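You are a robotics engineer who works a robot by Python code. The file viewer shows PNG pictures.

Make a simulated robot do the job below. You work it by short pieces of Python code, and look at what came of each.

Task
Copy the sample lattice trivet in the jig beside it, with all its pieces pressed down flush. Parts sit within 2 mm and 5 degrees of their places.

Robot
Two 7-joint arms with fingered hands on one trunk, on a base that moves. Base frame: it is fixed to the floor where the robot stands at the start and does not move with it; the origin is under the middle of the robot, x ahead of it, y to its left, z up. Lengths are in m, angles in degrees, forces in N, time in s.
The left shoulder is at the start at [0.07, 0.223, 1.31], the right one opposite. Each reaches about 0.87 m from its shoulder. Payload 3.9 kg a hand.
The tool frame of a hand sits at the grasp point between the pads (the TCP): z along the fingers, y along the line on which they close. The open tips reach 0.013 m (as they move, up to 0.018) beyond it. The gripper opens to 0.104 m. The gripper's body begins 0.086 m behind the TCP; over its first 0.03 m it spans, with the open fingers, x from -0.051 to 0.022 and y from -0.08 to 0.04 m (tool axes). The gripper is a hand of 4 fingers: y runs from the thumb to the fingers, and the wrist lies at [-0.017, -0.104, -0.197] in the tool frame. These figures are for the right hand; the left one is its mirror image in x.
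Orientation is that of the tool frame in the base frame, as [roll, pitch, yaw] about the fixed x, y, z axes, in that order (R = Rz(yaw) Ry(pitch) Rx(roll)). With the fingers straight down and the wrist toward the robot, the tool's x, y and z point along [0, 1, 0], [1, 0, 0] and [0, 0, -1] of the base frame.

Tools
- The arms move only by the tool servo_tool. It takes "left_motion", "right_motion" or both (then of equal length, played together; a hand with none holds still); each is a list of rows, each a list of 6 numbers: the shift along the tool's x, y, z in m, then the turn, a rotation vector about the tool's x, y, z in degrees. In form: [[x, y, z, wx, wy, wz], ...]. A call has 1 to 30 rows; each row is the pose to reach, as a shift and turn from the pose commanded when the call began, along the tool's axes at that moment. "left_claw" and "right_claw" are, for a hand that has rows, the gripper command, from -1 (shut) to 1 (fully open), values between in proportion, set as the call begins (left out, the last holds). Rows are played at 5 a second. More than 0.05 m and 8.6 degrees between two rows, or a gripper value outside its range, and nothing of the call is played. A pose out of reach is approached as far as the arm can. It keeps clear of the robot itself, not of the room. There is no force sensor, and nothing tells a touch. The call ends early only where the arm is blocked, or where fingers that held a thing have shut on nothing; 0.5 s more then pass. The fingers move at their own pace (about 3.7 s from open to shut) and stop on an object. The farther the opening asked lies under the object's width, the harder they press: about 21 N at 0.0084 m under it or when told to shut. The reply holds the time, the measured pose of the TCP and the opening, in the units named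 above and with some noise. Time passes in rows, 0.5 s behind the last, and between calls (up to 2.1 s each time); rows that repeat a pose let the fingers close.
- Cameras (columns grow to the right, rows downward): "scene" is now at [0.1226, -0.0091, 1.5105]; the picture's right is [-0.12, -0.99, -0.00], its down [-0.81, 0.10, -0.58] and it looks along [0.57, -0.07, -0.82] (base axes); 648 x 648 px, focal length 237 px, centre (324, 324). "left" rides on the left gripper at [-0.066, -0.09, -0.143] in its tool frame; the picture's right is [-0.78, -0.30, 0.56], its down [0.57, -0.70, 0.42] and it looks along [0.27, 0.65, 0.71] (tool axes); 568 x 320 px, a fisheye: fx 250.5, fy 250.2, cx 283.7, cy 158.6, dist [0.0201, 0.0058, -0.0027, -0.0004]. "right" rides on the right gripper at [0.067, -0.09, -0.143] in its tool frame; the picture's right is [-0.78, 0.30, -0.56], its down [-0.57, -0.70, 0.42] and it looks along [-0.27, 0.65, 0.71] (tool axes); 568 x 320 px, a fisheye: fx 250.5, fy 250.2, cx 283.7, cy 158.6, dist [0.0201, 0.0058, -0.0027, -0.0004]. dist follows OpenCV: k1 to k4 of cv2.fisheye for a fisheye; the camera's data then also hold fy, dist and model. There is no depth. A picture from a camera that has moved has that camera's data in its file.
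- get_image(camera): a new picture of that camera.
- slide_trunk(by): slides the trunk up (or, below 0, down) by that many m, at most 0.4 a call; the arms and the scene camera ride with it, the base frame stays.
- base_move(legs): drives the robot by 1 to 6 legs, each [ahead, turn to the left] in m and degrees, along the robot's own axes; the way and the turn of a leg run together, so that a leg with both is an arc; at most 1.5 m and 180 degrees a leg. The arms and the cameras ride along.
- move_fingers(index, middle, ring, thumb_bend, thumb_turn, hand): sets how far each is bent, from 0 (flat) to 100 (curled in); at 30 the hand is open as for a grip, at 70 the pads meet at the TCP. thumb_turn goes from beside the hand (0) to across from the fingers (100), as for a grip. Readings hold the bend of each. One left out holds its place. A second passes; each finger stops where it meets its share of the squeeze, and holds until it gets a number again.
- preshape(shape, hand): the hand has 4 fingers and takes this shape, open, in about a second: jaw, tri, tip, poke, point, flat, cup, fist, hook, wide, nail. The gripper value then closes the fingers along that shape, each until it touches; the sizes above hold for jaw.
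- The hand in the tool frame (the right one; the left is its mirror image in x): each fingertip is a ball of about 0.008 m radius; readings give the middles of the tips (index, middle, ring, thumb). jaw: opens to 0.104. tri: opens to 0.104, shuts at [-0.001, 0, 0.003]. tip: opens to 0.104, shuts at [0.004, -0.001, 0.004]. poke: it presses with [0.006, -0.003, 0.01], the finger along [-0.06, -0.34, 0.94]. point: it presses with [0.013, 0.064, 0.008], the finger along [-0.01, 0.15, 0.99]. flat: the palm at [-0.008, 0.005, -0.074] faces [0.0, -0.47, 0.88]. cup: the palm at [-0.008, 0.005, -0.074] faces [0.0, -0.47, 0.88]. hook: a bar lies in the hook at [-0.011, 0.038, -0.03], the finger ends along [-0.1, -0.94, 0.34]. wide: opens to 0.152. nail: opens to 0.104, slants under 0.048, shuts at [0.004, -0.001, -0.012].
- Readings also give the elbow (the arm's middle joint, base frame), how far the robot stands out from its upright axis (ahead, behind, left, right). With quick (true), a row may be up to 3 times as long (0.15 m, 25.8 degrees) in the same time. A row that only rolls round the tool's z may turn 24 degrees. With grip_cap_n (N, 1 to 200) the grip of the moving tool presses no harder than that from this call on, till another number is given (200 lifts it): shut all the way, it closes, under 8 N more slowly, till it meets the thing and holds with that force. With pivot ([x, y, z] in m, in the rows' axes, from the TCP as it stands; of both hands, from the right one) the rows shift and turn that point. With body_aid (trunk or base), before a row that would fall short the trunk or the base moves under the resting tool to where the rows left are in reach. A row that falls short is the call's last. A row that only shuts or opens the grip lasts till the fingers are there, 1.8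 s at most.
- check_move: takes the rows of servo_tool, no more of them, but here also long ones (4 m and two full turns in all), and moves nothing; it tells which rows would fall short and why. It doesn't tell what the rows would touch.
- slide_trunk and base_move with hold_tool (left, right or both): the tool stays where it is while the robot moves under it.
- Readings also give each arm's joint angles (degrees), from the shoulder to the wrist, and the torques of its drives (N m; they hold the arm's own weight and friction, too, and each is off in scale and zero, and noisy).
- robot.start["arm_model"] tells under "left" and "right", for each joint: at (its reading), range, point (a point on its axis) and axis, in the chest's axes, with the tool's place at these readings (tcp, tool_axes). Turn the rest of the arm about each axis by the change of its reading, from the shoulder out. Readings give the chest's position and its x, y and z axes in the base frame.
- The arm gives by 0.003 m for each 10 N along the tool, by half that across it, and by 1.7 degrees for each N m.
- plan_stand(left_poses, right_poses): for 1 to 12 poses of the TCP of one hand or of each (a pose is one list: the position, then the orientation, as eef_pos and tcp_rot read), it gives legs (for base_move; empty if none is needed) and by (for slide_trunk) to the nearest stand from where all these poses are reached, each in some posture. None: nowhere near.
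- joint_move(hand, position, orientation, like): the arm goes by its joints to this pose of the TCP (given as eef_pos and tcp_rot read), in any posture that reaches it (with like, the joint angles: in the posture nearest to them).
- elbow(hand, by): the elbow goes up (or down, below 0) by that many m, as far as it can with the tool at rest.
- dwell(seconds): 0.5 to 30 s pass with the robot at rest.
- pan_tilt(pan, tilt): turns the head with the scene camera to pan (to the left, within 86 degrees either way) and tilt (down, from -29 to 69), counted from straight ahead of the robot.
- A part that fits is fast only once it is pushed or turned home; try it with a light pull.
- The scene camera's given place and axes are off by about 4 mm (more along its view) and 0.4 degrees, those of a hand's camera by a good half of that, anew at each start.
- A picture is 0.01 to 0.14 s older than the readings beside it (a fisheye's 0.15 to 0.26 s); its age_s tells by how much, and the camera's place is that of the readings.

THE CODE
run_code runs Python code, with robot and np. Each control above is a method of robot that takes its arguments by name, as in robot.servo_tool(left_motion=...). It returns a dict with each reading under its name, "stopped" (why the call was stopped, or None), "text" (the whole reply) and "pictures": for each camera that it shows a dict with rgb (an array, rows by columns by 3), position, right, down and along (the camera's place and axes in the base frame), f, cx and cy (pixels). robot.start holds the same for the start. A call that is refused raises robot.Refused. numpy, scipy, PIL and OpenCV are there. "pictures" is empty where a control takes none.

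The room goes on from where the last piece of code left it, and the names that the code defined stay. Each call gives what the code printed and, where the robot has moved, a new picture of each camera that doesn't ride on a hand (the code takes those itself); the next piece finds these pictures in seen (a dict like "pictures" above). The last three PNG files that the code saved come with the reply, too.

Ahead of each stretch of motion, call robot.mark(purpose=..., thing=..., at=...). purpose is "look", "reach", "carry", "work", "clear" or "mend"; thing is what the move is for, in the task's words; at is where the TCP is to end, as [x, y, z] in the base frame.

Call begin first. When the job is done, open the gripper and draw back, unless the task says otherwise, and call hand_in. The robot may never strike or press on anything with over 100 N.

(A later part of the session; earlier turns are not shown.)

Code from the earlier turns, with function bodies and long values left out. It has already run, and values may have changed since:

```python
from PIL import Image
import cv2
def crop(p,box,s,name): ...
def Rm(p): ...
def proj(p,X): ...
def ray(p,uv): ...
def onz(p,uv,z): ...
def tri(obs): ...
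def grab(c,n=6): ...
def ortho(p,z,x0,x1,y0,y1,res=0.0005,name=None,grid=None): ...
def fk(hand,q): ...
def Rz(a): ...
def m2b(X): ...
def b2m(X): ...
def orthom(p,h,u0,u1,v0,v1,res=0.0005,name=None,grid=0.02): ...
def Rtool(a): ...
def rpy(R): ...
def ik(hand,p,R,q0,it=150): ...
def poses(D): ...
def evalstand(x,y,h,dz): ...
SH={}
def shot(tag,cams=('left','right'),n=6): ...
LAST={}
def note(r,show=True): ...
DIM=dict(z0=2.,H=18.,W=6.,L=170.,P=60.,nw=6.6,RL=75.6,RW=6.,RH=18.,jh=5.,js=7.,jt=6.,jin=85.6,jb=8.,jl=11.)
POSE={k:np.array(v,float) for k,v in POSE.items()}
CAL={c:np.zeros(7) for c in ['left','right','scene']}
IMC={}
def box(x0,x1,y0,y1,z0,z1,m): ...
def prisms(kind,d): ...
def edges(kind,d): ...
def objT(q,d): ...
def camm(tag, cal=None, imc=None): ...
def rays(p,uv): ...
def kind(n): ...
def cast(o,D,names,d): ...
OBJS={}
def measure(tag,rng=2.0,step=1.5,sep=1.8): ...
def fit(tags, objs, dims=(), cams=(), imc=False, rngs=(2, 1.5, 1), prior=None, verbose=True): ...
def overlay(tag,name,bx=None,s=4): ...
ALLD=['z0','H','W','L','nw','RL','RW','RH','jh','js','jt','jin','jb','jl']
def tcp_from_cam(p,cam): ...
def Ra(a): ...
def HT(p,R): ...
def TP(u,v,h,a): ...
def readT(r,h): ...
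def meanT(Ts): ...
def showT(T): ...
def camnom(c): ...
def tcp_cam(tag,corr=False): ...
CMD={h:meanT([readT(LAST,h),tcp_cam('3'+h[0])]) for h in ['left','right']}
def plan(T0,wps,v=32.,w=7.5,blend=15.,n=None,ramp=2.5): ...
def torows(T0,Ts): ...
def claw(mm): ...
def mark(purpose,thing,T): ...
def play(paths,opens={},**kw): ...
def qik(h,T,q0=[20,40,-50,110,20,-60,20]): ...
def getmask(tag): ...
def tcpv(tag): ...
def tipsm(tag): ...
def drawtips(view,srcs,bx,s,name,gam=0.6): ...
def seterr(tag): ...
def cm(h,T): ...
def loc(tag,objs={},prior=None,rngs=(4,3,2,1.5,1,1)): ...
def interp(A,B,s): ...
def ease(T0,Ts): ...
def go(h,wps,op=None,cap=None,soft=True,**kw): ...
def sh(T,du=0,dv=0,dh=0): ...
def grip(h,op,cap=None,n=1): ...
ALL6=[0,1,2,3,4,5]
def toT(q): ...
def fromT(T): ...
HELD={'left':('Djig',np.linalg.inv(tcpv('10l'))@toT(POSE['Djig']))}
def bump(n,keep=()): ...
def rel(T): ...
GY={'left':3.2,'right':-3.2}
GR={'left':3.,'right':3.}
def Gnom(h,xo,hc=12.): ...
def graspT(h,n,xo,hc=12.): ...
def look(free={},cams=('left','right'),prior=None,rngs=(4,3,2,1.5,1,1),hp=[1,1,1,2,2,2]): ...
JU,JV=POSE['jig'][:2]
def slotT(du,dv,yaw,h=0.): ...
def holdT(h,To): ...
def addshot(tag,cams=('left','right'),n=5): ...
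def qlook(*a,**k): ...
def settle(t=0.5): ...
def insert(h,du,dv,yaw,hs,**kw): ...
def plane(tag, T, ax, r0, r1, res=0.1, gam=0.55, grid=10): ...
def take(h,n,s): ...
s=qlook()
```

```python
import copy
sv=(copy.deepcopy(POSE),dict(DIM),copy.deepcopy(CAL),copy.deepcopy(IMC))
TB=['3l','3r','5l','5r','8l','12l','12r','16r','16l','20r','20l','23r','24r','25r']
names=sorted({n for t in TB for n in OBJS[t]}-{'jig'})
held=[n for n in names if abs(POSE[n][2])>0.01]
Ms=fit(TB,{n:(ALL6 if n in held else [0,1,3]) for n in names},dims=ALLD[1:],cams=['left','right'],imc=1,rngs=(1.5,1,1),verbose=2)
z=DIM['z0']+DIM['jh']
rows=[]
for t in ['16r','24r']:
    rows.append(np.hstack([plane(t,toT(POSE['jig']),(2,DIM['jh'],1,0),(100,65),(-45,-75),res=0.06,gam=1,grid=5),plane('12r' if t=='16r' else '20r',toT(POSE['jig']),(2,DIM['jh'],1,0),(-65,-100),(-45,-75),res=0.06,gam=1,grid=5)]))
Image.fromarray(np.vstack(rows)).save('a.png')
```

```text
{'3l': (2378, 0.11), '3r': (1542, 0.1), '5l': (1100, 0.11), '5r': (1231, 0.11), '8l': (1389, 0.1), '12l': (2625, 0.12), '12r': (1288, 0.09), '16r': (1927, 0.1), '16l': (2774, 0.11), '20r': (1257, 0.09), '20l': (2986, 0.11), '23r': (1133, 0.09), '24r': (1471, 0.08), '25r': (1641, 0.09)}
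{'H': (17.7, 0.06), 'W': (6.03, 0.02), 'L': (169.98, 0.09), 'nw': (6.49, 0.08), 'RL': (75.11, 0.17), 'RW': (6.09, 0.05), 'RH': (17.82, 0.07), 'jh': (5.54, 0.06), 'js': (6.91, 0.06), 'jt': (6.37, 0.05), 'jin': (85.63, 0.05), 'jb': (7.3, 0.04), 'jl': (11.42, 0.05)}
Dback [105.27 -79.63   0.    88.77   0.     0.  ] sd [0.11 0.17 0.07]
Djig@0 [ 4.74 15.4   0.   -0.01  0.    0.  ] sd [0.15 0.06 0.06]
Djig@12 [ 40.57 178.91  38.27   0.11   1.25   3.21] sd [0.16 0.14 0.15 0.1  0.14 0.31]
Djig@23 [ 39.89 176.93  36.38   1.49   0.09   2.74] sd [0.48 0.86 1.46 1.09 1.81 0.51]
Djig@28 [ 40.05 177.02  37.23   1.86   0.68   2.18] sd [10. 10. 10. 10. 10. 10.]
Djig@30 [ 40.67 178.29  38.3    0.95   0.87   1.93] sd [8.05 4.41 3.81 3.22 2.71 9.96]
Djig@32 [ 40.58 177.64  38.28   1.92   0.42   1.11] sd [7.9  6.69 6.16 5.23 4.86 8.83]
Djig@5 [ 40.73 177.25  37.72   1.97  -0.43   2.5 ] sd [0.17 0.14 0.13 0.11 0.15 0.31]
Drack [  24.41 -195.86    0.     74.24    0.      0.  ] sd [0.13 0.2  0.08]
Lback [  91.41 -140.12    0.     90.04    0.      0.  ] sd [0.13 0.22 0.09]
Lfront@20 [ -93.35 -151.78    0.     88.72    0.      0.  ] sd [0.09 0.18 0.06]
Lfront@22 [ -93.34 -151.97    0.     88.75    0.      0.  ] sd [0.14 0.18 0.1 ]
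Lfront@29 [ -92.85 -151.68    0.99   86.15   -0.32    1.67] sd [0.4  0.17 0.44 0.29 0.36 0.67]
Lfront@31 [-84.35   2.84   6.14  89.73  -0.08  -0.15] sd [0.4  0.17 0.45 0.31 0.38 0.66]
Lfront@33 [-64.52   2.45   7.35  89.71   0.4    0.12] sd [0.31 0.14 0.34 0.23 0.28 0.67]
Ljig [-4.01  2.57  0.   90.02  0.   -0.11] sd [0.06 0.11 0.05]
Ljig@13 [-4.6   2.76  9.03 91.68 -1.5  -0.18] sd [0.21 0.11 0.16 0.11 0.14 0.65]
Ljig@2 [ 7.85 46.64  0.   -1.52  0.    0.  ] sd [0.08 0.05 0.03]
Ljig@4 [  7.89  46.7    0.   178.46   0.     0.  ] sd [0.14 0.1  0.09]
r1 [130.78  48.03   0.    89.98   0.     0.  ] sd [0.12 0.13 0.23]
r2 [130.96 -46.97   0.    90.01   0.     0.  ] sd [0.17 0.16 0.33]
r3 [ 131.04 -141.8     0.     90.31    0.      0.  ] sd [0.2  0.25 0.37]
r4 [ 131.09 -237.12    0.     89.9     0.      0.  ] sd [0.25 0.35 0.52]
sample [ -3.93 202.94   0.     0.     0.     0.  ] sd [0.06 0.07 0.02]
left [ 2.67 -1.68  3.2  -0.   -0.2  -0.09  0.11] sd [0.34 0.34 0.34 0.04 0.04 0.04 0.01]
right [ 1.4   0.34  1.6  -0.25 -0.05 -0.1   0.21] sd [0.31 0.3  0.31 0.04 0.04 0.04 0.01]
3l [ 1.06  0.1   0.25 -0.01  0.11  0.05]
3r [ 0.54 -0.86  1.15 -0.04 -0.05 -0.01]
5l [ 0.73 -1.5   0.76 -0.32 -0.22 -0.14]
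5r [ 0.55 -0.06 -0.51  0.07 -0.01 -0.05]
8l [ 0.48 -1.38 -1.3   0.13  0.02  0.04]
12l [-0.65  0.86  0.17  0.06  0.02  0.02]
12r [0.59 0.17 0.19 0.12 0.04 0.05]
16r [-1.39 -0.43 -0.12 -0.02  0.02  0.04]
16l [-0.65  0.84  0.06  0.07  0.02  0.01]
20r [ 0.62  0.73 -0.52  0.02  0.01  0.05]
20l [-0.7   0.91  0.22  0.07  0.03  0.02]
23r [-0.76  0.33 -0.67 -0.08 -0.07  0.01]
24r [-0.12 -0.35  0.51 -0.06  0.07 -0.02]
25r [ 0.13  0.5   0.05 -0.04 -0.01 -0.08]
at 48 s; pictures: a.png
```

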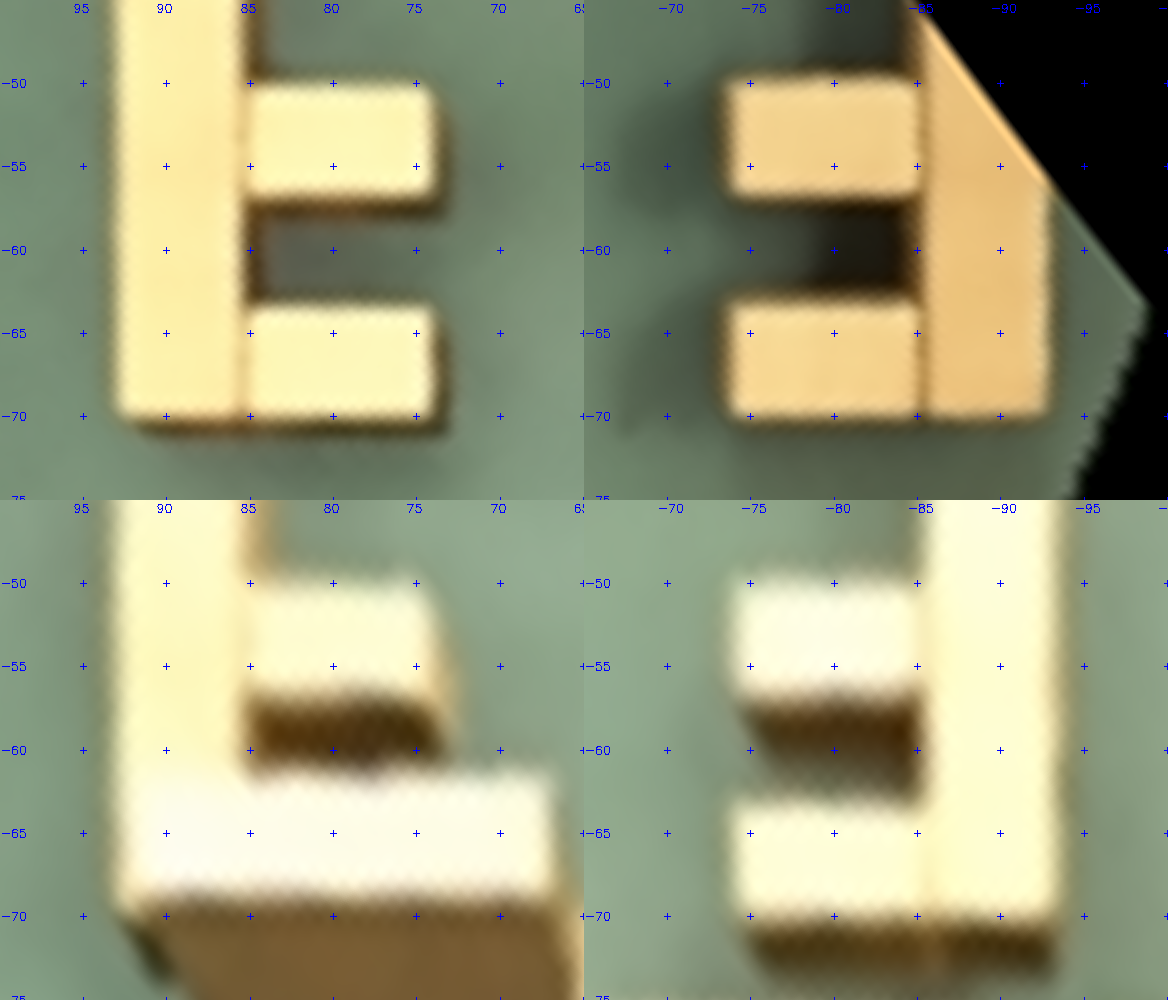

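```python
def refit(s):
    tags=[s+'l',s+'r']; fit(tags,{HELD[h][0]:ALL6 for h in HELD},imc=3,rngs=(1.5,1,1))
    for h in HELD: take(h,HELD[h][0],s)
    for t in tags: seterr(t)
def ends(n,du,dv,yaw,l=85):
    X=np.linalg.inv(slotT(du,dv,yaw))@toT(POSE[n]); print('  ends (along,across,h)',np.round((X@[l,0,0,1])[:3]-[l,0,0],2),np.round((X@[-l,0,0,1])[:3]+[l,0,0],2),'roll',round(POSE[n][5],2))
refit('26'); ends('Lfront',-60,0,90)
mark('mend','front pale strip, caught on the jig teeth',holdT('right',slotT(-60,0,90)))
A=sh(CMD['right'],0,0,2.2); B=sh(holdT('right',slotT(-60,0,90,6.9)),0,0,2.0)
play({'right':[A,interp(A,B,0.7),B]}); settle()
s=qlook(); ends('Lfront',-60,0,90)
```

```text
{'26l': (2974, 0.11), '26r': (1628, 0.09)}
Djig [ 40.06 177.6   38.37   1.74   0.79   1.4 ] sd [0.2  0.32 0.53 0.32 0.5  0.33]
Lfront [-64.23   2.58   5.94  90.54   0.02  -0.63] sd [0.17 0.13 0.13 0.09 0.12 0.5 ]
held [-28.39   0.3  -15.79   1.99   0.73   1.49]
held [ 18.49  -2.04 -15.48  -6.36   0.2    4.95]
26l actual [ 68.47 177.2   57.8  -90.24  -0.09  -0.07] cmd [ 70. 178.  58. -90.   0.   0.] err [-1.53 -0.8  -0.2 ]
26r actual [-65.54 -16.08  24.97   6.93  -5.56  -0.44] cmd [-64.01 -16.1   23.04   7.09  -5.43  -0.62] err [-1.52  0.01  1.93]
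  ends (along,across,h) [-0.19  1.14  5.92] [-0.18 -0.46  5.96] roll -0.63
t 49.4 rows 3 stopped None
right cmd [-63.68 -15.9   26.01   6.54  -4.81  -0.54] read [-63.59 -17.45  26.5    6.66  -4.8   -0.7 ] w 0.0 q [-9.1, 39.2, -39.0, 130.7, 2.6, -59.5, 30.7]
27 t 49.9 
   left tcp [ 68.84 177.16  57.43 -90.24  -0.12  -0.05] err [-1.16 -0.84 -0.57] w 0.0 
       Djig [ 40.86 177.59  37.44   1.53  -0.45   2.6 ] rel [-27.96   0.34 -16.34   1.77  -0.51   2.72] 
   right tcp [-65.07 -16.65  25.46   6.48  -4.72  -0.63] err [-1.39 -0.75 -0.55] w 0.0 
       Lfront [-63.48   2.07   5.44  90.26   0.88  -0.96] rel [ 18.6   -2.34 -16.39  -6.12   0.76   3.81] 
  ends (along,across,h) [-0.71 -0.03  4.13] [-0.69 -0.8   6.74] roll -0.96
at 50 s; pictures: scene
```

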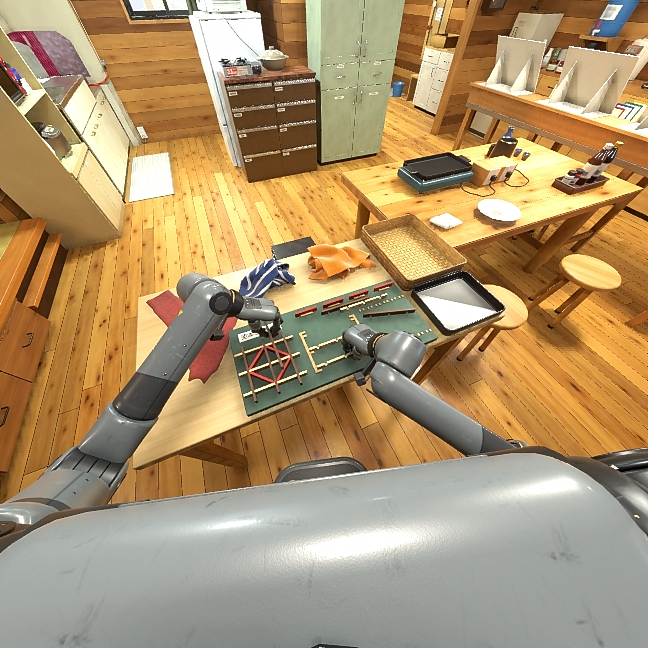

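```python
def slotT(du,dv,yaw,h=0.,pitch=0.): return toT([JU+du,JV+dv,h,yaw,pitch,0])
B=holdT('right',slotT(-60,0,90,5.2,0.88))
play({'right':[interp(CMD['right'],B,0.7),B]}); settle()
s=qlook(); ends('Lfront',-60,0,90)
```

```text
t 50.7 rows 2 stopped None
right cmd [-63.91 -15.2   25.8    6.26  -3.86  -0.43] read [-62.46 -15.7   25.8    6.24  -3.8   -0.6 ] w 0.0 q [-8.4, 38.8, -39.2, 130.6, 3.1, -61.1, 31.0]
28 t 51.2 
   left tcp [ 68.71 177.03  57.47 -90.25  -0.13  -0.05] err [-1.29 -0.97 -0.53] w 0.0 
       Djig [ 40.73 177.37  37.33   1.44  -0.33   2.6 ] rel [-27.96   0.26 -16.49   1.69  -0.38   2.72] 
   right tcp [-64.72 -15.4   25.46   6.11  -3.92  -0.5 ] err [-0.81 -0.2  -0.34] w 0.0 
       Lfront [-63.44   3.26   5.51  90.28   0.82  -0.21] rel [ 18.56  -2.13 -16.29  -5.76   0.71   3.74] 
  ends (along,across,h) [ 0.49 -0.02  4.3 ] [ 0.51 -0.87  6.72] roll -0.21
at 51 s; pictures: scene
```

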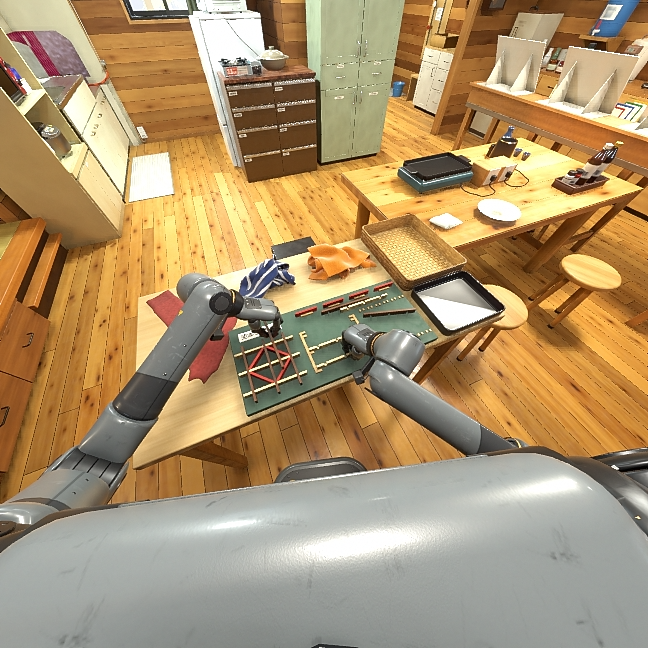

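```python
C=CMD['right']
play({'right':[sh(C,-0.5,-0.15,-0.4),sh(C,-0.7,-0.25,-1.3),sh(C,-0.8,-0.3,-2.3)]}); settle()
s=qlook(); ends('Lfront',-60,0,90)
```

```text
t 52.0 rows 3 stopped None
right cmd [-64.71 -15.5   23.5    6.26  -3.86  -0.43] read [-64.52 -15.62  26.4    6.23  -3.9   -0.5 ] w 0.0 q [-8.8, 38.9, -39.2, 130.6, 2.9, -60.5, 30.9]
29 t 52.5 
   left tcp [ 68.94 177.19  57.33 -90.24  -0.14  -0.07] err [-1.06 -0.81 -0.67] w 0.0 
       Djig [ 40.68 176.95  36.8    2.21  -0.3    2.28] rel [-28.24  -0.32 -16.89   2.44  -0.37   2.41] 
   right tcp [-66.14 -15.77  23.75   6.12  -3.93  -0.51] err [-1.43 -0.27  0.25] w 0.0 
       Lfront [-64.32   3.05   3.74  89.99   0.7   -1.61] rel [ 18.66  -2.68 -16.39  -6.06   0.61   2.35] 
  ends (along,across,h) [0.28 0.42 2.71] [0.29 0.45 4.77] roll -1.61
at 52 s; pictures: scene
```

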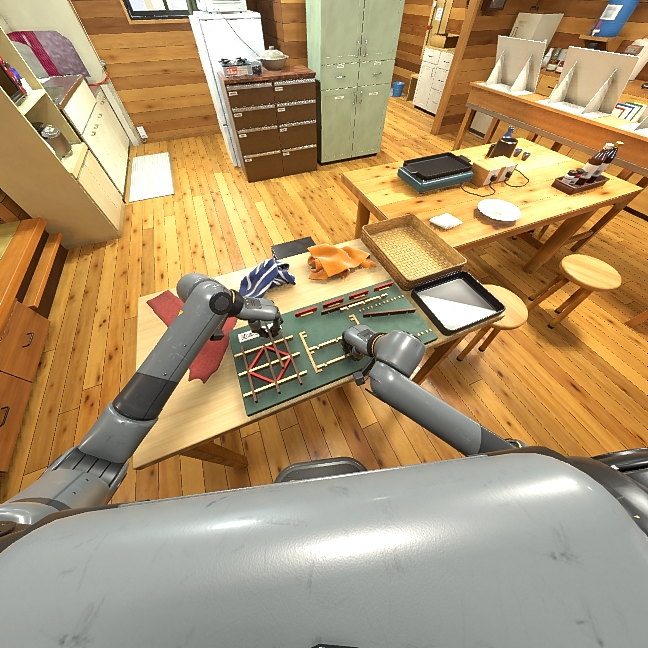

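```python
C=CMD['right']
play({'right':[sh(C,0.4,-0.2,-1.5),sh(C,0.6,-0.35,-3.3),sh(C,0.65,-0.4,-4.3)]}); settle()
s=qlook(); ends('Lfront',-60,0,90)
```

```text
t 53.2 rows 3 stopped None
right cmd [-64.06 -15.9   19.2    6.26  -3.86  -0.43] read [-64.01 -16.39  21.5    6.23  -3.9   -0.5 ] w 0.0 q [-8.9, 38.8, -39.3, 129.9, 2.7, -60.0, 30.9]
30 t 53.7 
   left tcp [ 68.65 177.12  57.55 -90.25  -0.1   -0.08] err [-1.35 -0.88 -0.45] w 0.0 
       Djig [ 40.35 176.73  36.75   2.04  -0.04   2.32] rel [-28.27  -0.49 -17.16   2.29  -0.12   2.42] 
   right tcp [-65.83 -16.1   20.18   6.11  -3.87  -0.47] err [-1.77 -0.21  0.98] w 0.0 
       Lfront [-64.32   2.76   0.32  90.     0.21  -0.51] rel [ 18.73  -2.41 -16.23  -6.08   0.16   3.39] 
  ends (along,across,h) [-0.01  0.43  0.01] [-0.01  0.43  0.64] roll -0.51
at 54 s; pictures: scene
```

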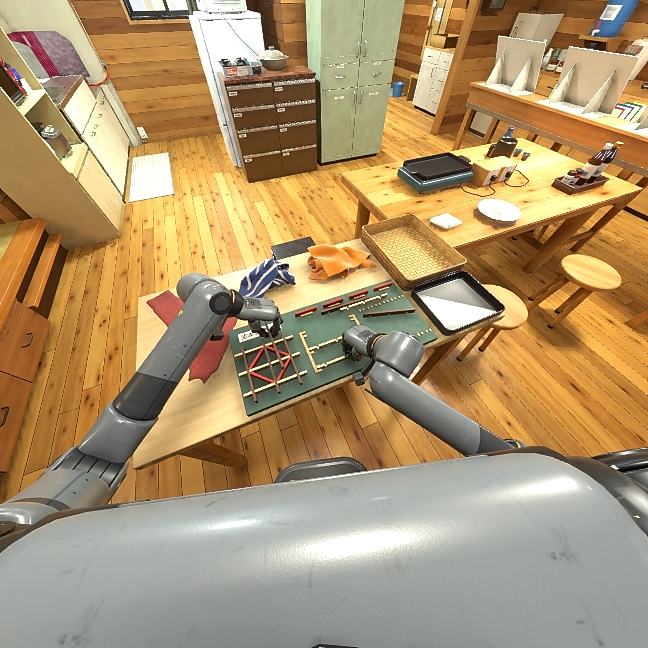

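```python
go('right',[sh(CMD['right'],0.5,-0.1,-0.2)],n=1,soft=False)
mark('clear','pale strip in the near slots',sh(CMD['right'],0,0,25))
grip('right',13)
HELD.pop('right')
GY['right']=-6.; GR['right']=3.
TG=graspT('right','Lback',54.3,13.5); print(showT(TG))
mark('reach','back pale strip',TG)
r=go('right',[sh(CMD['right'],0,0,33),cm('right',sh(TG,0,0,32)),cm('right',sh(TG,1,0,17))],v=[14,30,12],blend=10); settle()
bump('Lfront'); POSE['Lfront'][[2,4,5]]=0
s=qlook({'Lfront':[0,1,3],'Lback':[0,1,3],'Dback':[0,1,3]})
overlay(s+'r','b.png',s=3.6); print(LAST['right_fingertips'])
```

```text
t 54.0 rows 1 stopped None
right cmd [-63.56 -16.    19.     6.26  -3.86  -0.43] read [-64.01 -16.39  21.5    6.23  -3.9   -0.5 ] w 0.0 q [-8.9, 38.8, -39.3, 129.9, 2.8, -60.0, 30.9]
t 55.5 rows 1 stopped None
right cmd [-63.56 -16.    19.     6.26  -3.86  -0.43] read [-64.51 -15.94  20.     6.23  -3.9   -0.5 ] w 0.0174 q [-8.8, 38.7, -39.3, 129.8, 2.8, -59.9, 30.9]
[65.0, 65.0, 95.0, 62.0, 100.0] [  8.   15.5   4.2 -11.6  15.    3.9  -0.6 -17.    2.2]
[  91.57 -194.39   20.69    6.05   -2.98   -0.31]
t 58.7 rows 15 stopped None
right cmd [  94.34 -194.18   36.71    6.2    -2.97   -0.27] read [  94.96 -193.58   37.6     6.31   -3.3    -0.1 ] w 0.0129 q [19.4, 43.1, -27.2, 96.7, 41.0, -53.7, 9.2]
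31 t 59.2 
   left tcp [ 68.84 177.11  57.38 -90.24  -0.12  -0.06] err [-1.16 -0.89 -0.62] w 0.0004 
       Djig [ 39.98 177.12  36.33   1.75  -0.34   2.88] rel [-28.84  -0.07 -17.39   2.    -0.41   3.  ] 
   right tcp [  93.72 -193.1    36.56    6.2    -3.18   -0.15] err [-0.62  1.09 -0.15] w 0.0129 
   Lfront [-64.02   2.94   0.    90.07   0.     0.  ] 
   Lback [  91.46 -140.24    0.     90.02    0.      0.  ] 
   Dback [105.11 -79.84   0.    88.68   0.     0.  ] 
[[0.008, 0.0155, 0.0042], [-0.0116, 0.015, 0.0039], [-0.0301, -0.0068, -0.0543], [0.0, -0.0154, 0.0031]]
at 59 s; pictures: scene, b.png
```

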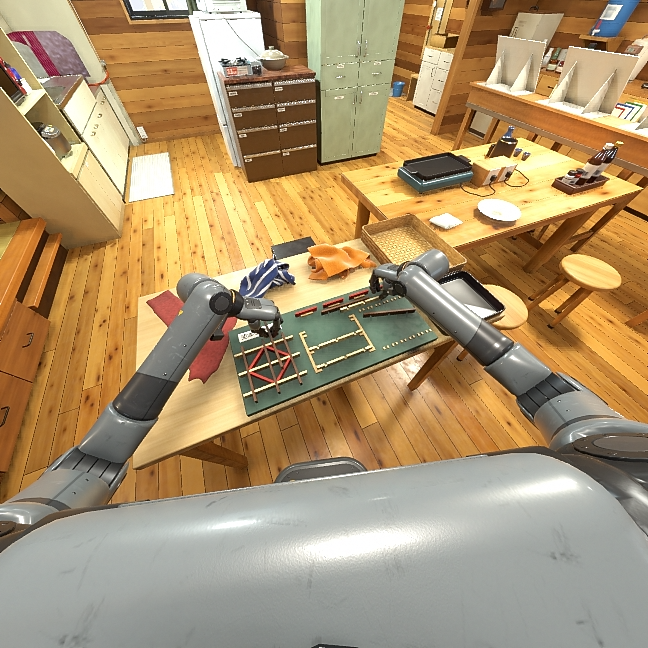

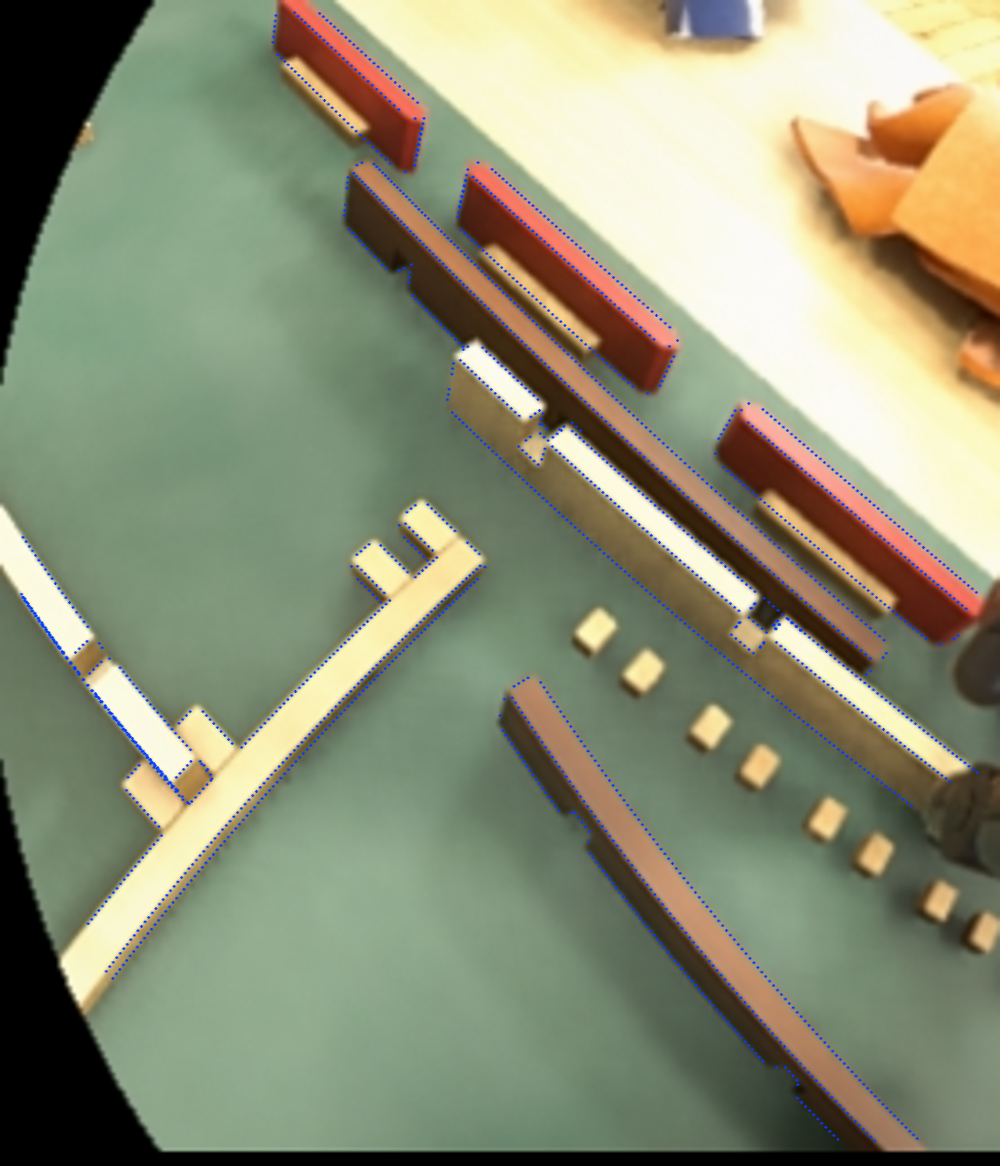

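```python
TG=graspT('right','Lback',54.3,13.3)
go('right',[cm('right',sh(TG,1.4,0,0))],v=9)
s=qlook({'Lback':[0,1,3],'Dback':[0,1,3]})
C=CMD['right']
r=play({'right':[sh(C,-0.9),sh(C,-1.8),sh(C,-2.6)]},{'right':0},grip_cap_n=5); settle(); print(LAST['right_bend'],LAST['right_fingertips'])
s=qlook({'Lback':ALL6,'Dback':[0,1,3]})
take('right','Lback',s)
overlay(s+'r','b.png',s=3.6)
```

```text
t 60.3 rows 5 stopped None
right cmd [  93.62 -195.59   20.64    6.04   -2.77   -0.44] read [  93.65 -195.59   21.5     6.34   -3.     -0.7 ] w 0.0128 q [19.0, 42.2, -28.1, 94.9, 39.9, -52.0, 8.6]
32 t 60.3 
   left tcp [ 68.85 177.11  57.37 -90.24  -0.12  -0.06] err [-1.15 -0.89 -0.63] w 0.0004 
       Djig [ 39.95 177.14  36.33   1.87  -0.53   2.95] rel [-28.89  -0.05 -17.39   2.11  -0.6    3.07] 
   right tcp [  92.29 -194.79   21.19    6.27   -2.99   -0.55] err [-1.33  0.8   0.55] w 0.0128 
   Lback [  91.47 -140.22    0.     90.02    0.      0.  ] 
   Dback [105.13 -79.67   0.    88.67   0.     0.  ] 
t 61.9 rows 3 stopped None
right cmd [  91.02 -195.59   20.64    6.04   -2.77   -0.44] read [  91.78 -194.84   21.3     6.34   -3.     -0.7 ] w 0.0022 q [18.6, 42.4, -28.0, 95.3, 39.8, -51.9, 8.7]
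[67.0, 69.0, 100.0, 70.0, 100.0] [[0.0078, 0.0108, 0.0045], [-0.011, 0.0091, 0.0041], [-0.0301, -0.006, -0.0622], [-0.0004, -0.0088, 0.0027]]
33 t 62.4 
   left tcp [ 68.83 177.1   57.35 -90.24  -0.12  -0.07] err [-1.17 -0.9  -0.65] w 0.0004 
       Djig [ 39.88 177.11  36.27   1.92  -0.63   2.97] rel [-28.94  -0.08 -17.43   2.16  -0.7    3.09] 
   right tcp [  90.58 -194.91   19.9     6.22   -2.98   -0.54] err [-0.43  0.68 -0.74] w 0.0022 
   Lback [  92.88 -139.82    0.6    88.84    0.47    2.1 ] 
   Dback [105.11 -79.61   0.    88.66   0.     0.  ] 
held [ 54.66  -7.43 -15.51  -7.35   0.32   5.12]
at 62 s; pictures: scene, b.png
```

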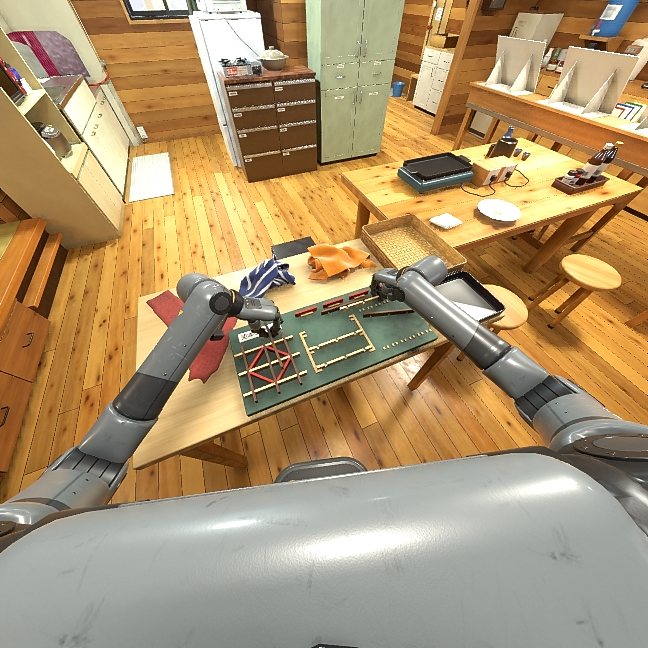

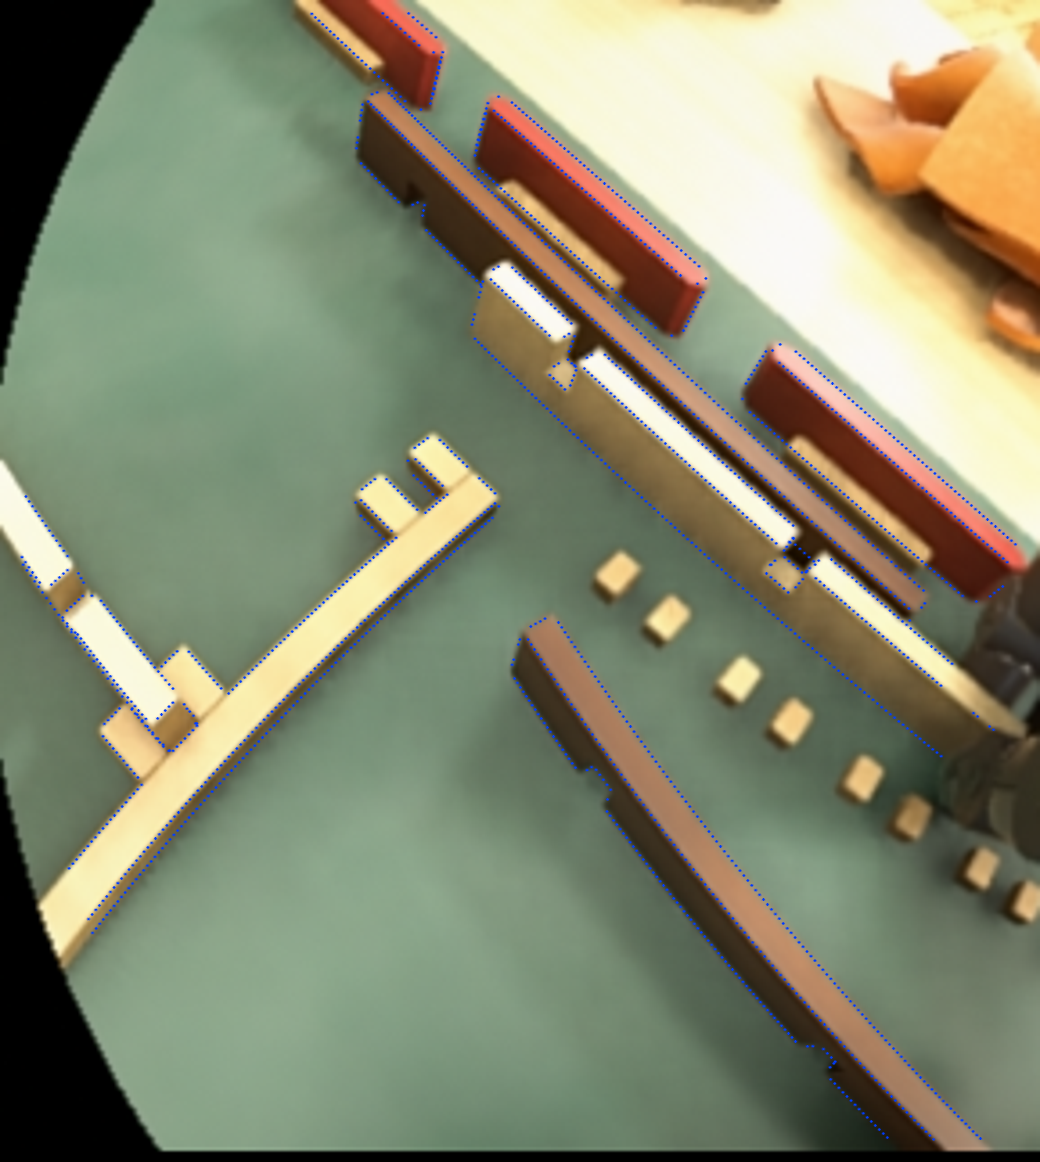

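```python
Tt=holdT('right',slotT(60,0,90))
mark('carry','back pale strip into the far slots of the jig',Tt)
r=go('right',[sh(CMD['right'],-3,0,30),sh(Tt,0,0,28),sh(Tt,0,0,13)],v=[12,28,10],blend=10); settle()
s=qlook(); ends('Lback',60,0,90)
overlay(s+'l','a.png',bx=(190,20,400,190),s=5.5);overlay(s+'r','b.png',s=3.6)
```

```text
t 65.5 rows 13 stopped None
right cmd [ 54.81 -53.17  32.53   7.19  -4.91  -0.23] read [ 54.57 -53.76  32.     7.01  -4.8   -0.1 ] w 0.0051 q [11.0, 34.7, -35.7, 112.1, 18.1, -59.1, 25.1]
34 t 66.0 
   left tcp [ 68.85 177.13  57.35 -90.24  -0.12  -0.06] err [-1.15 -0.87 -0.65] w 0.0002 
       Djig [ 40.39 177.59  36.37   0.57   0.26   2.65] rel [-28.44   0.38 -17.33   0.81   0.2    2.77] 
   right tcp [ 53.25 -52.88  31.25   7.02  -4.78   0.1 ] err [-1.55  0.28 -1.28] w 0.0052 
       Lback [53.78  2.15 11.86 91.49  0.47 -1.39] rel [ 54.53  -5.91 -16.35  -5.46   1.03   3.36] 
  ends (along,across,h) [-0.64  4.55 11.16] [-0.58  0.11 12.56] roll -1.39
at 66 s; pictures: scene, a.png, b.png
```

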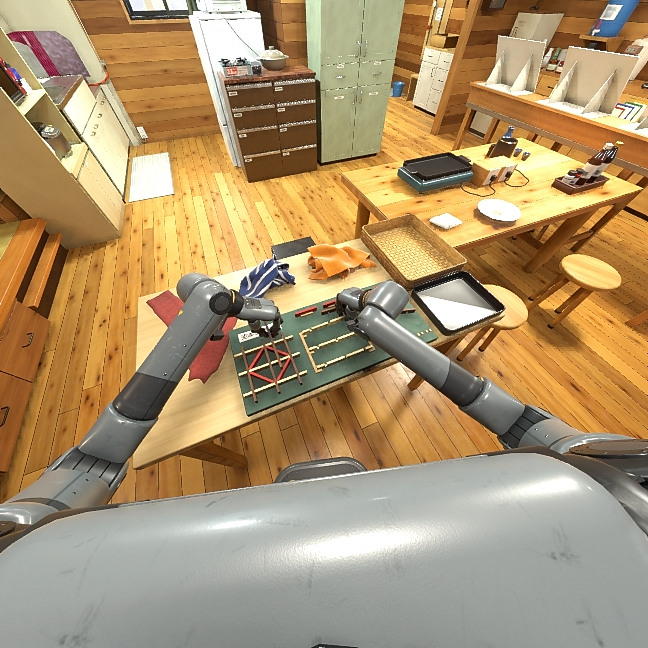

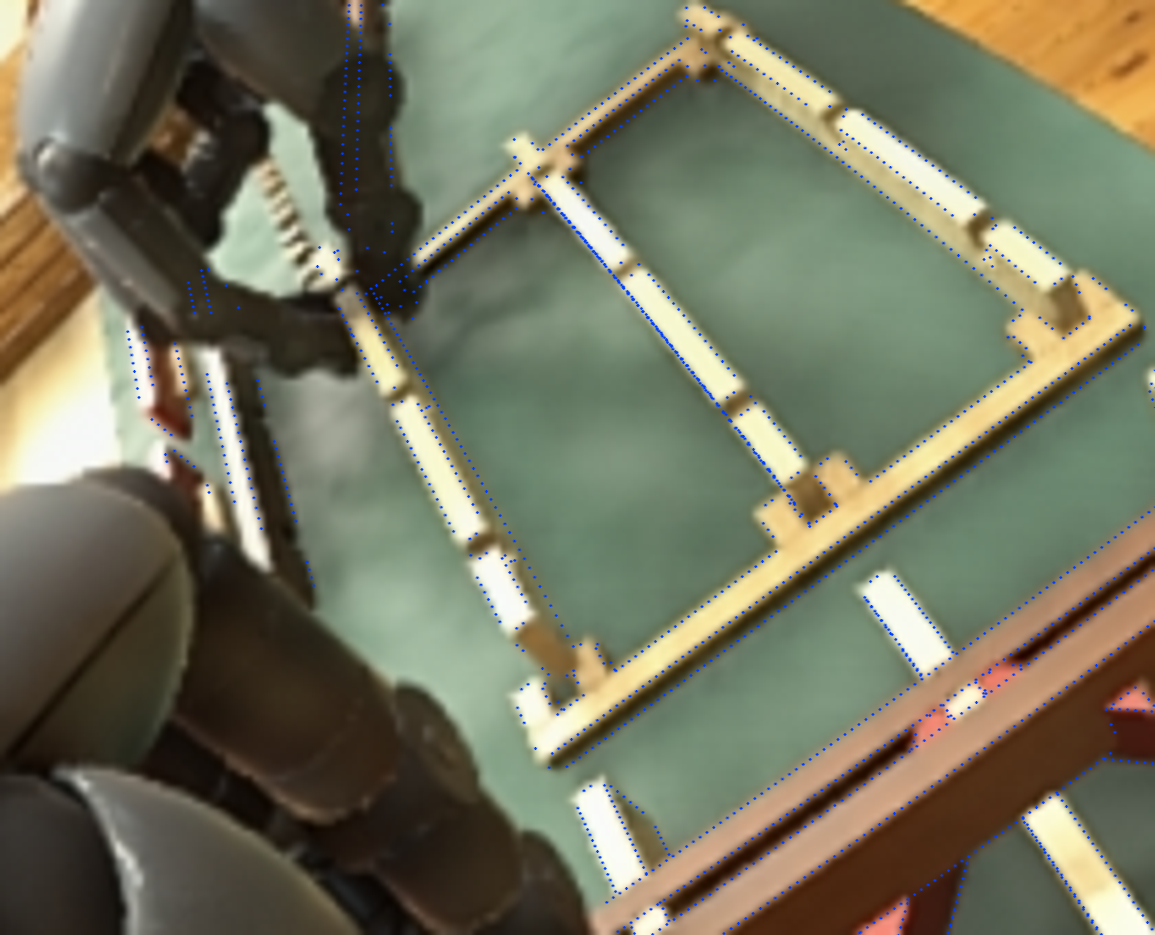

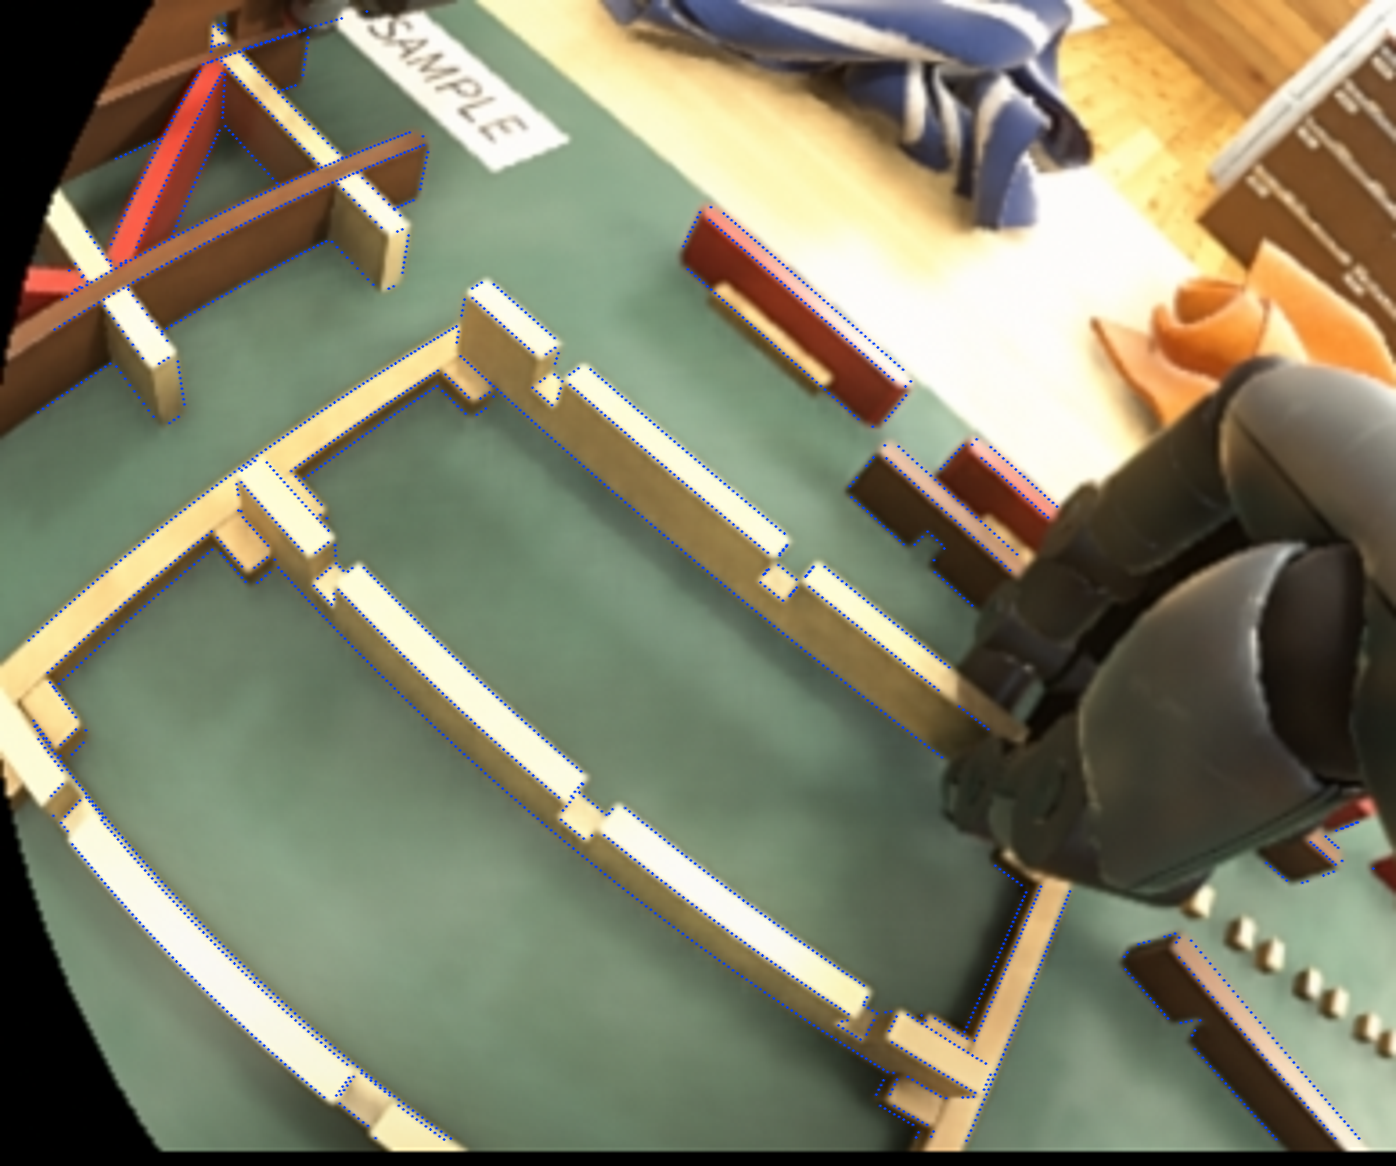

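```python
def nudge(h,B,n=2,st=0.5):
    C=CMD[h]; play({h:[interp(C,B,x) for x in {1:[1],2:[.7,1],3:[.4,.85,1],4:[.25,.6,.9,1]}[n]]}); settle(st)
nudge('right',holdT('right',slotT(60,0,90,9.3,1.2)))
s=qlook(); ends('Lback',60,0,90)
```

```text
t 66.6 rows 2 stopped None
right cmd [ 56.07 -52.32  30.71   5.71  -3.47  -0.82] read [ 57.05 -51.67  30.9    5.74  -3.4   -0.7 ] w 0.0052 q [12.1, 33.7, -36.3, 111.2, 16.9, -61.6, 26.5]
35 t 67.1 
   left tcp [ 68.83 177.12  57.39 -90.24  -0.12  -0.05] err [-1.17 -0.88 -0.61] w 0.0002 
       Djig [ 40.36 177.7   36.58   0.54   0.23   2.67] rel [-28.46   0.5  -17.15   0.78   0.18   2.79] 
   right tcp [ 55.18 -52.31  30.08   5.7   -3.36  -0.63] err [-0.89  0.01 -0.63] w 0.0052 
       Lback [56.64  2.42  9.89 90.14  1.33 -0.17] rel [ 54.49  -5.92 -16.29  -5.47   1.02   3.23] 
  ends (along,across,h) [-0.36 -0.33  7.92] [-0.32 -0.74 11.86] roll -0.17
at 67 s; pictures: scene
```

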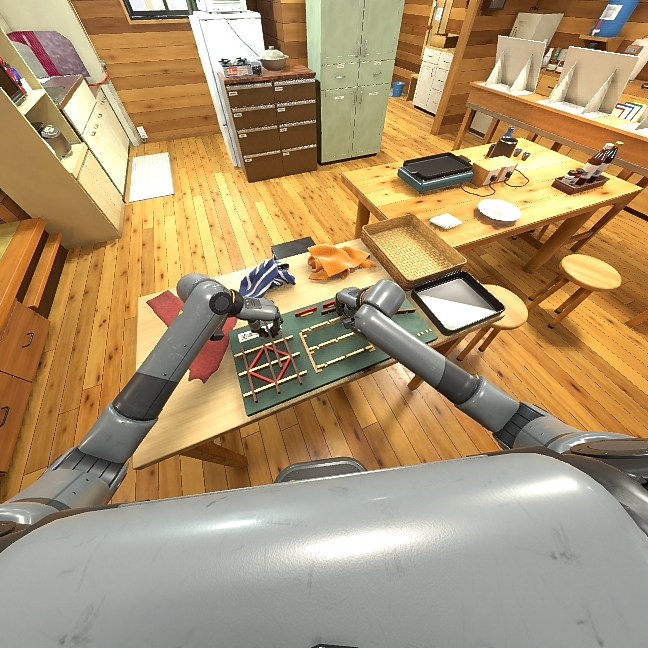

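```python
nudge('right',sh(CMD['right'],-0.05,0.25,-4.2),3)
s=qlook(); ends('Lback',60,0,90)
```

```text
t 68.0 rows 3 stopped None
right cmd [ 56.02 -52.07  26.51   5.71  -3.47  -0.82] read [ 55.58 -52.8   25.     5.85  -3.5   -0.8 ] w 0.0052 q [11.8, 33.5, -36.5, 110.7, 16.4, -60.8, 26.4]
36 t 68.5 
   left tcp [ 68.89 177.13  57.35 -90.24  -0.13  -0.05] err [-1.11 -0.87 -0.65] w 0.0002 
       Djig [ 40.26 177.42  36.54   1.52  -0.38   2.46] rel [-28.61   0.21 -17.15   1.76  -0.44   2.59] 
   right tcp [ 54.7  -52.24  24.77   5.71  -3.37  -0.63] err [-1.32 -0.18 -1.74] w 0.0052 
       Lback [56.13  2.53  4.51 90.15  1.32  0.01] rel [ 54.55  -5.89 -16.36  -5.47   1.01   3.43] 
  ends (along,across,h) [-0.25  0.2   2.55] [-0.21 -0.24  6.47] roll 0.01
at 69 s; pictures: scene
```

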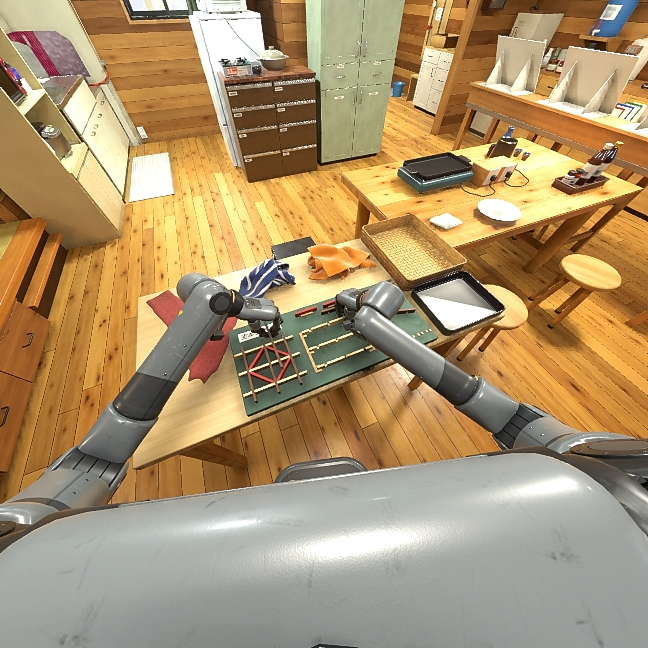

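```python
C=CMD['right']; A=sh(C,-0.15,0.15,-2.6); B=holdT('right',slotT(60,0,90.05,-0.6,0.2))
play({'right':[sh(C,-0.15,0.15,-1),A,interp(A,B,.5),interp(A,B,.9),B]}); settle()
s=qlook(); ends('Lback',60,0,90)
```

```text
t 69.6 rows 5 stopped None
right cmd [ 55.9  -52.15  20.32   5.54  -3.59   0.3 ] read [ 55.67 -52.1   22.5    5.79  -3.6    0.2 ] w 0.0044 q [11.5, 33.4, -36.4, 110.2, 17.1, -59.8, 26.3]
37 t 70.1 
   left tcp [ 68.52 177.14  57.68 -90.24  -0.11  -0.03] err [-1.48 -0.86 -0.32] w 0.0002 
       Djig [ 39.87 177.36  36.71   1.58  -0.5    2.55] rel [-28.64   0.13 -17.3    1.82  -0.54   2.67] 
   right tcp [ 54.39 -51.54  21.19   5.63  -3.52   0.31] err [-1.51  0.61  0.86] w 0.0043 
       Lback [56.04  2.83  3.29 90.04  2.   -3.85] rel [ 53.87  -6.09 -14.91  -5.46   2.65  -0.37] 
  ends (along,across,h) [0.01 0.12 0.32] [0.12 0.01 6.26] roll -3.85
at 70 s; pictures: scene
```

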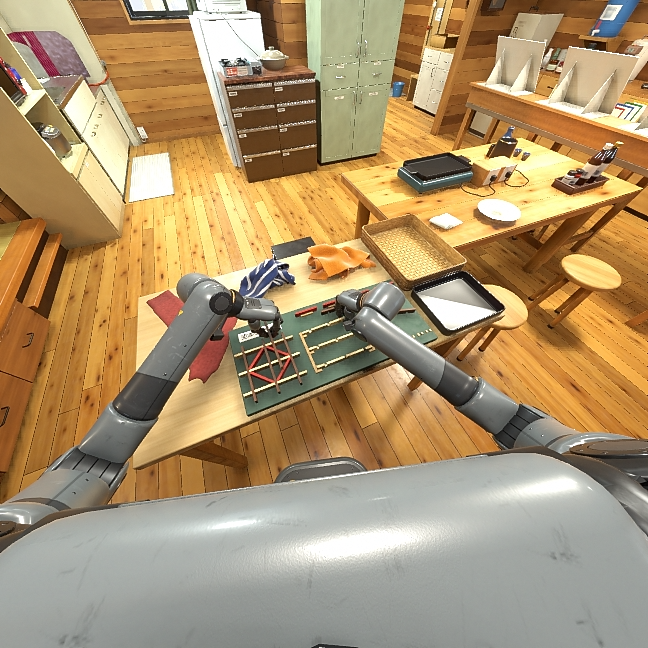

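```python
# mask the other hand by a rough capsule model
def handpts(h,w):
    s=1 if h=='right' else -1; o=max(w,3)/2-1.5
    ch=[[(8,9+o,4,8.5),(10,18+o*.9,-9,9),(13,27+o*.6,-28,10),(14,28,-75,12)],[(-11,9+o,4,8.5),(-13,20+o*.9,-6,9),(-14,34+o*.6,-24,10),(-12,31,-75,12)],[(-30,-5,-62,9),(-32,10,-40,9),(-36,30,-33,10),(-38,28,-75,12)],[(0,-9-o,3,9.5),(0,-17-o*.9,-15,11),(0,-30-o*.6,-45,13),(0,-30,-80,22)],[(-12,10,-95,38),(-15,-40,-140,40),(-17,-104,-197,45)],[(s*0+66,-90,-150,25),(30,-80,-165,15)]]
    P_=[]
    for c in ch:
        c=np.array(c,float)
        for a,b in zip(c[:-1],c[1:]): P_+=[a+(b-a)*t for t in np.linspace(0,1,8)]
    P_=np.array(P_); P_[:,0]*=s; return P_
_gm2=getmask
def getmask(tag):
    m=_gm2(tag).copy(); p=camm(tag)
    for h in ('left','right'):
        o=tag[:-1]+h[0]
        if h==SH[tag]['cam'] or o not in SH or 'tips' not in SH[o]: continue
        T=tcpv(o); tp=SH[o]['tips']; P_=handpts(h,tp[0,1]-tp[3,1]-17); X=P_[:,:3]@T[:3,:3].T+T[:3,3]
        uv=proj(p,X); d=np.linalg.norm(X-p['position'],axis=1)
        for c,rr in zip(uv,P_[:,3]/d*p['f']*1.05+1): cv2.circle(m,(int(round(c[0])),int(round(c[1]))),int(round(rr)),1,-1)
    return m
refit('37'); ends('Lback',60,0,90)
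overlay('37l','a.png',bx=(215,40,315,170),s=8);overlay('37r','b.png',bx=(140,60,380,280),s=5)
ims=[np.array(crop(255*(SH[t]['rgb']/255)**0.5,(270,180,370,280),7,'c.png')) for t in ['36r','37r']]
Image.fromarray(np.hstack(ims)).save('c.png')
```

```text
{'37l': (2965, 0.11), '37r': (2150, 0.13)}
Djig [ 39.93 178.04  37.87   2.02  -1.22   2.37] sd [0.34 0.4  0.64 0.83 1.37 0.37]
Lback [56.14  2.83  3.25 90.07  1.97 -4.06] sd [0.27 0.11 0.25 0.17 0.22 0.62]
held [-28.58   0.81 -16.14   2.26  -1.25   2.48]
held [ 53.86  -6.19 -14.96  -5.42   2.61  -0.58]
37l actual [ 68.52 177.14  57.68 -90.24  -0.11  -0.03] cmd [ 70. 178.  58. -90.   0.   0.] err [-1.48 -0.86 -0.32]
37r actual [ 54.39 -51.54  21.19   5.63  -3.52   0.3 ] cmd [ 55.9  -52.15  20.32   5.54  -3.59   0.3 ] err [-1.51  0.61  0.87]
  ends (along,across,h) [0.02 0.08 0.33] [ 0.12 -0.15  6.17] roll -4.06
at 70 s; pictures: a.png, b.png, c.png
```

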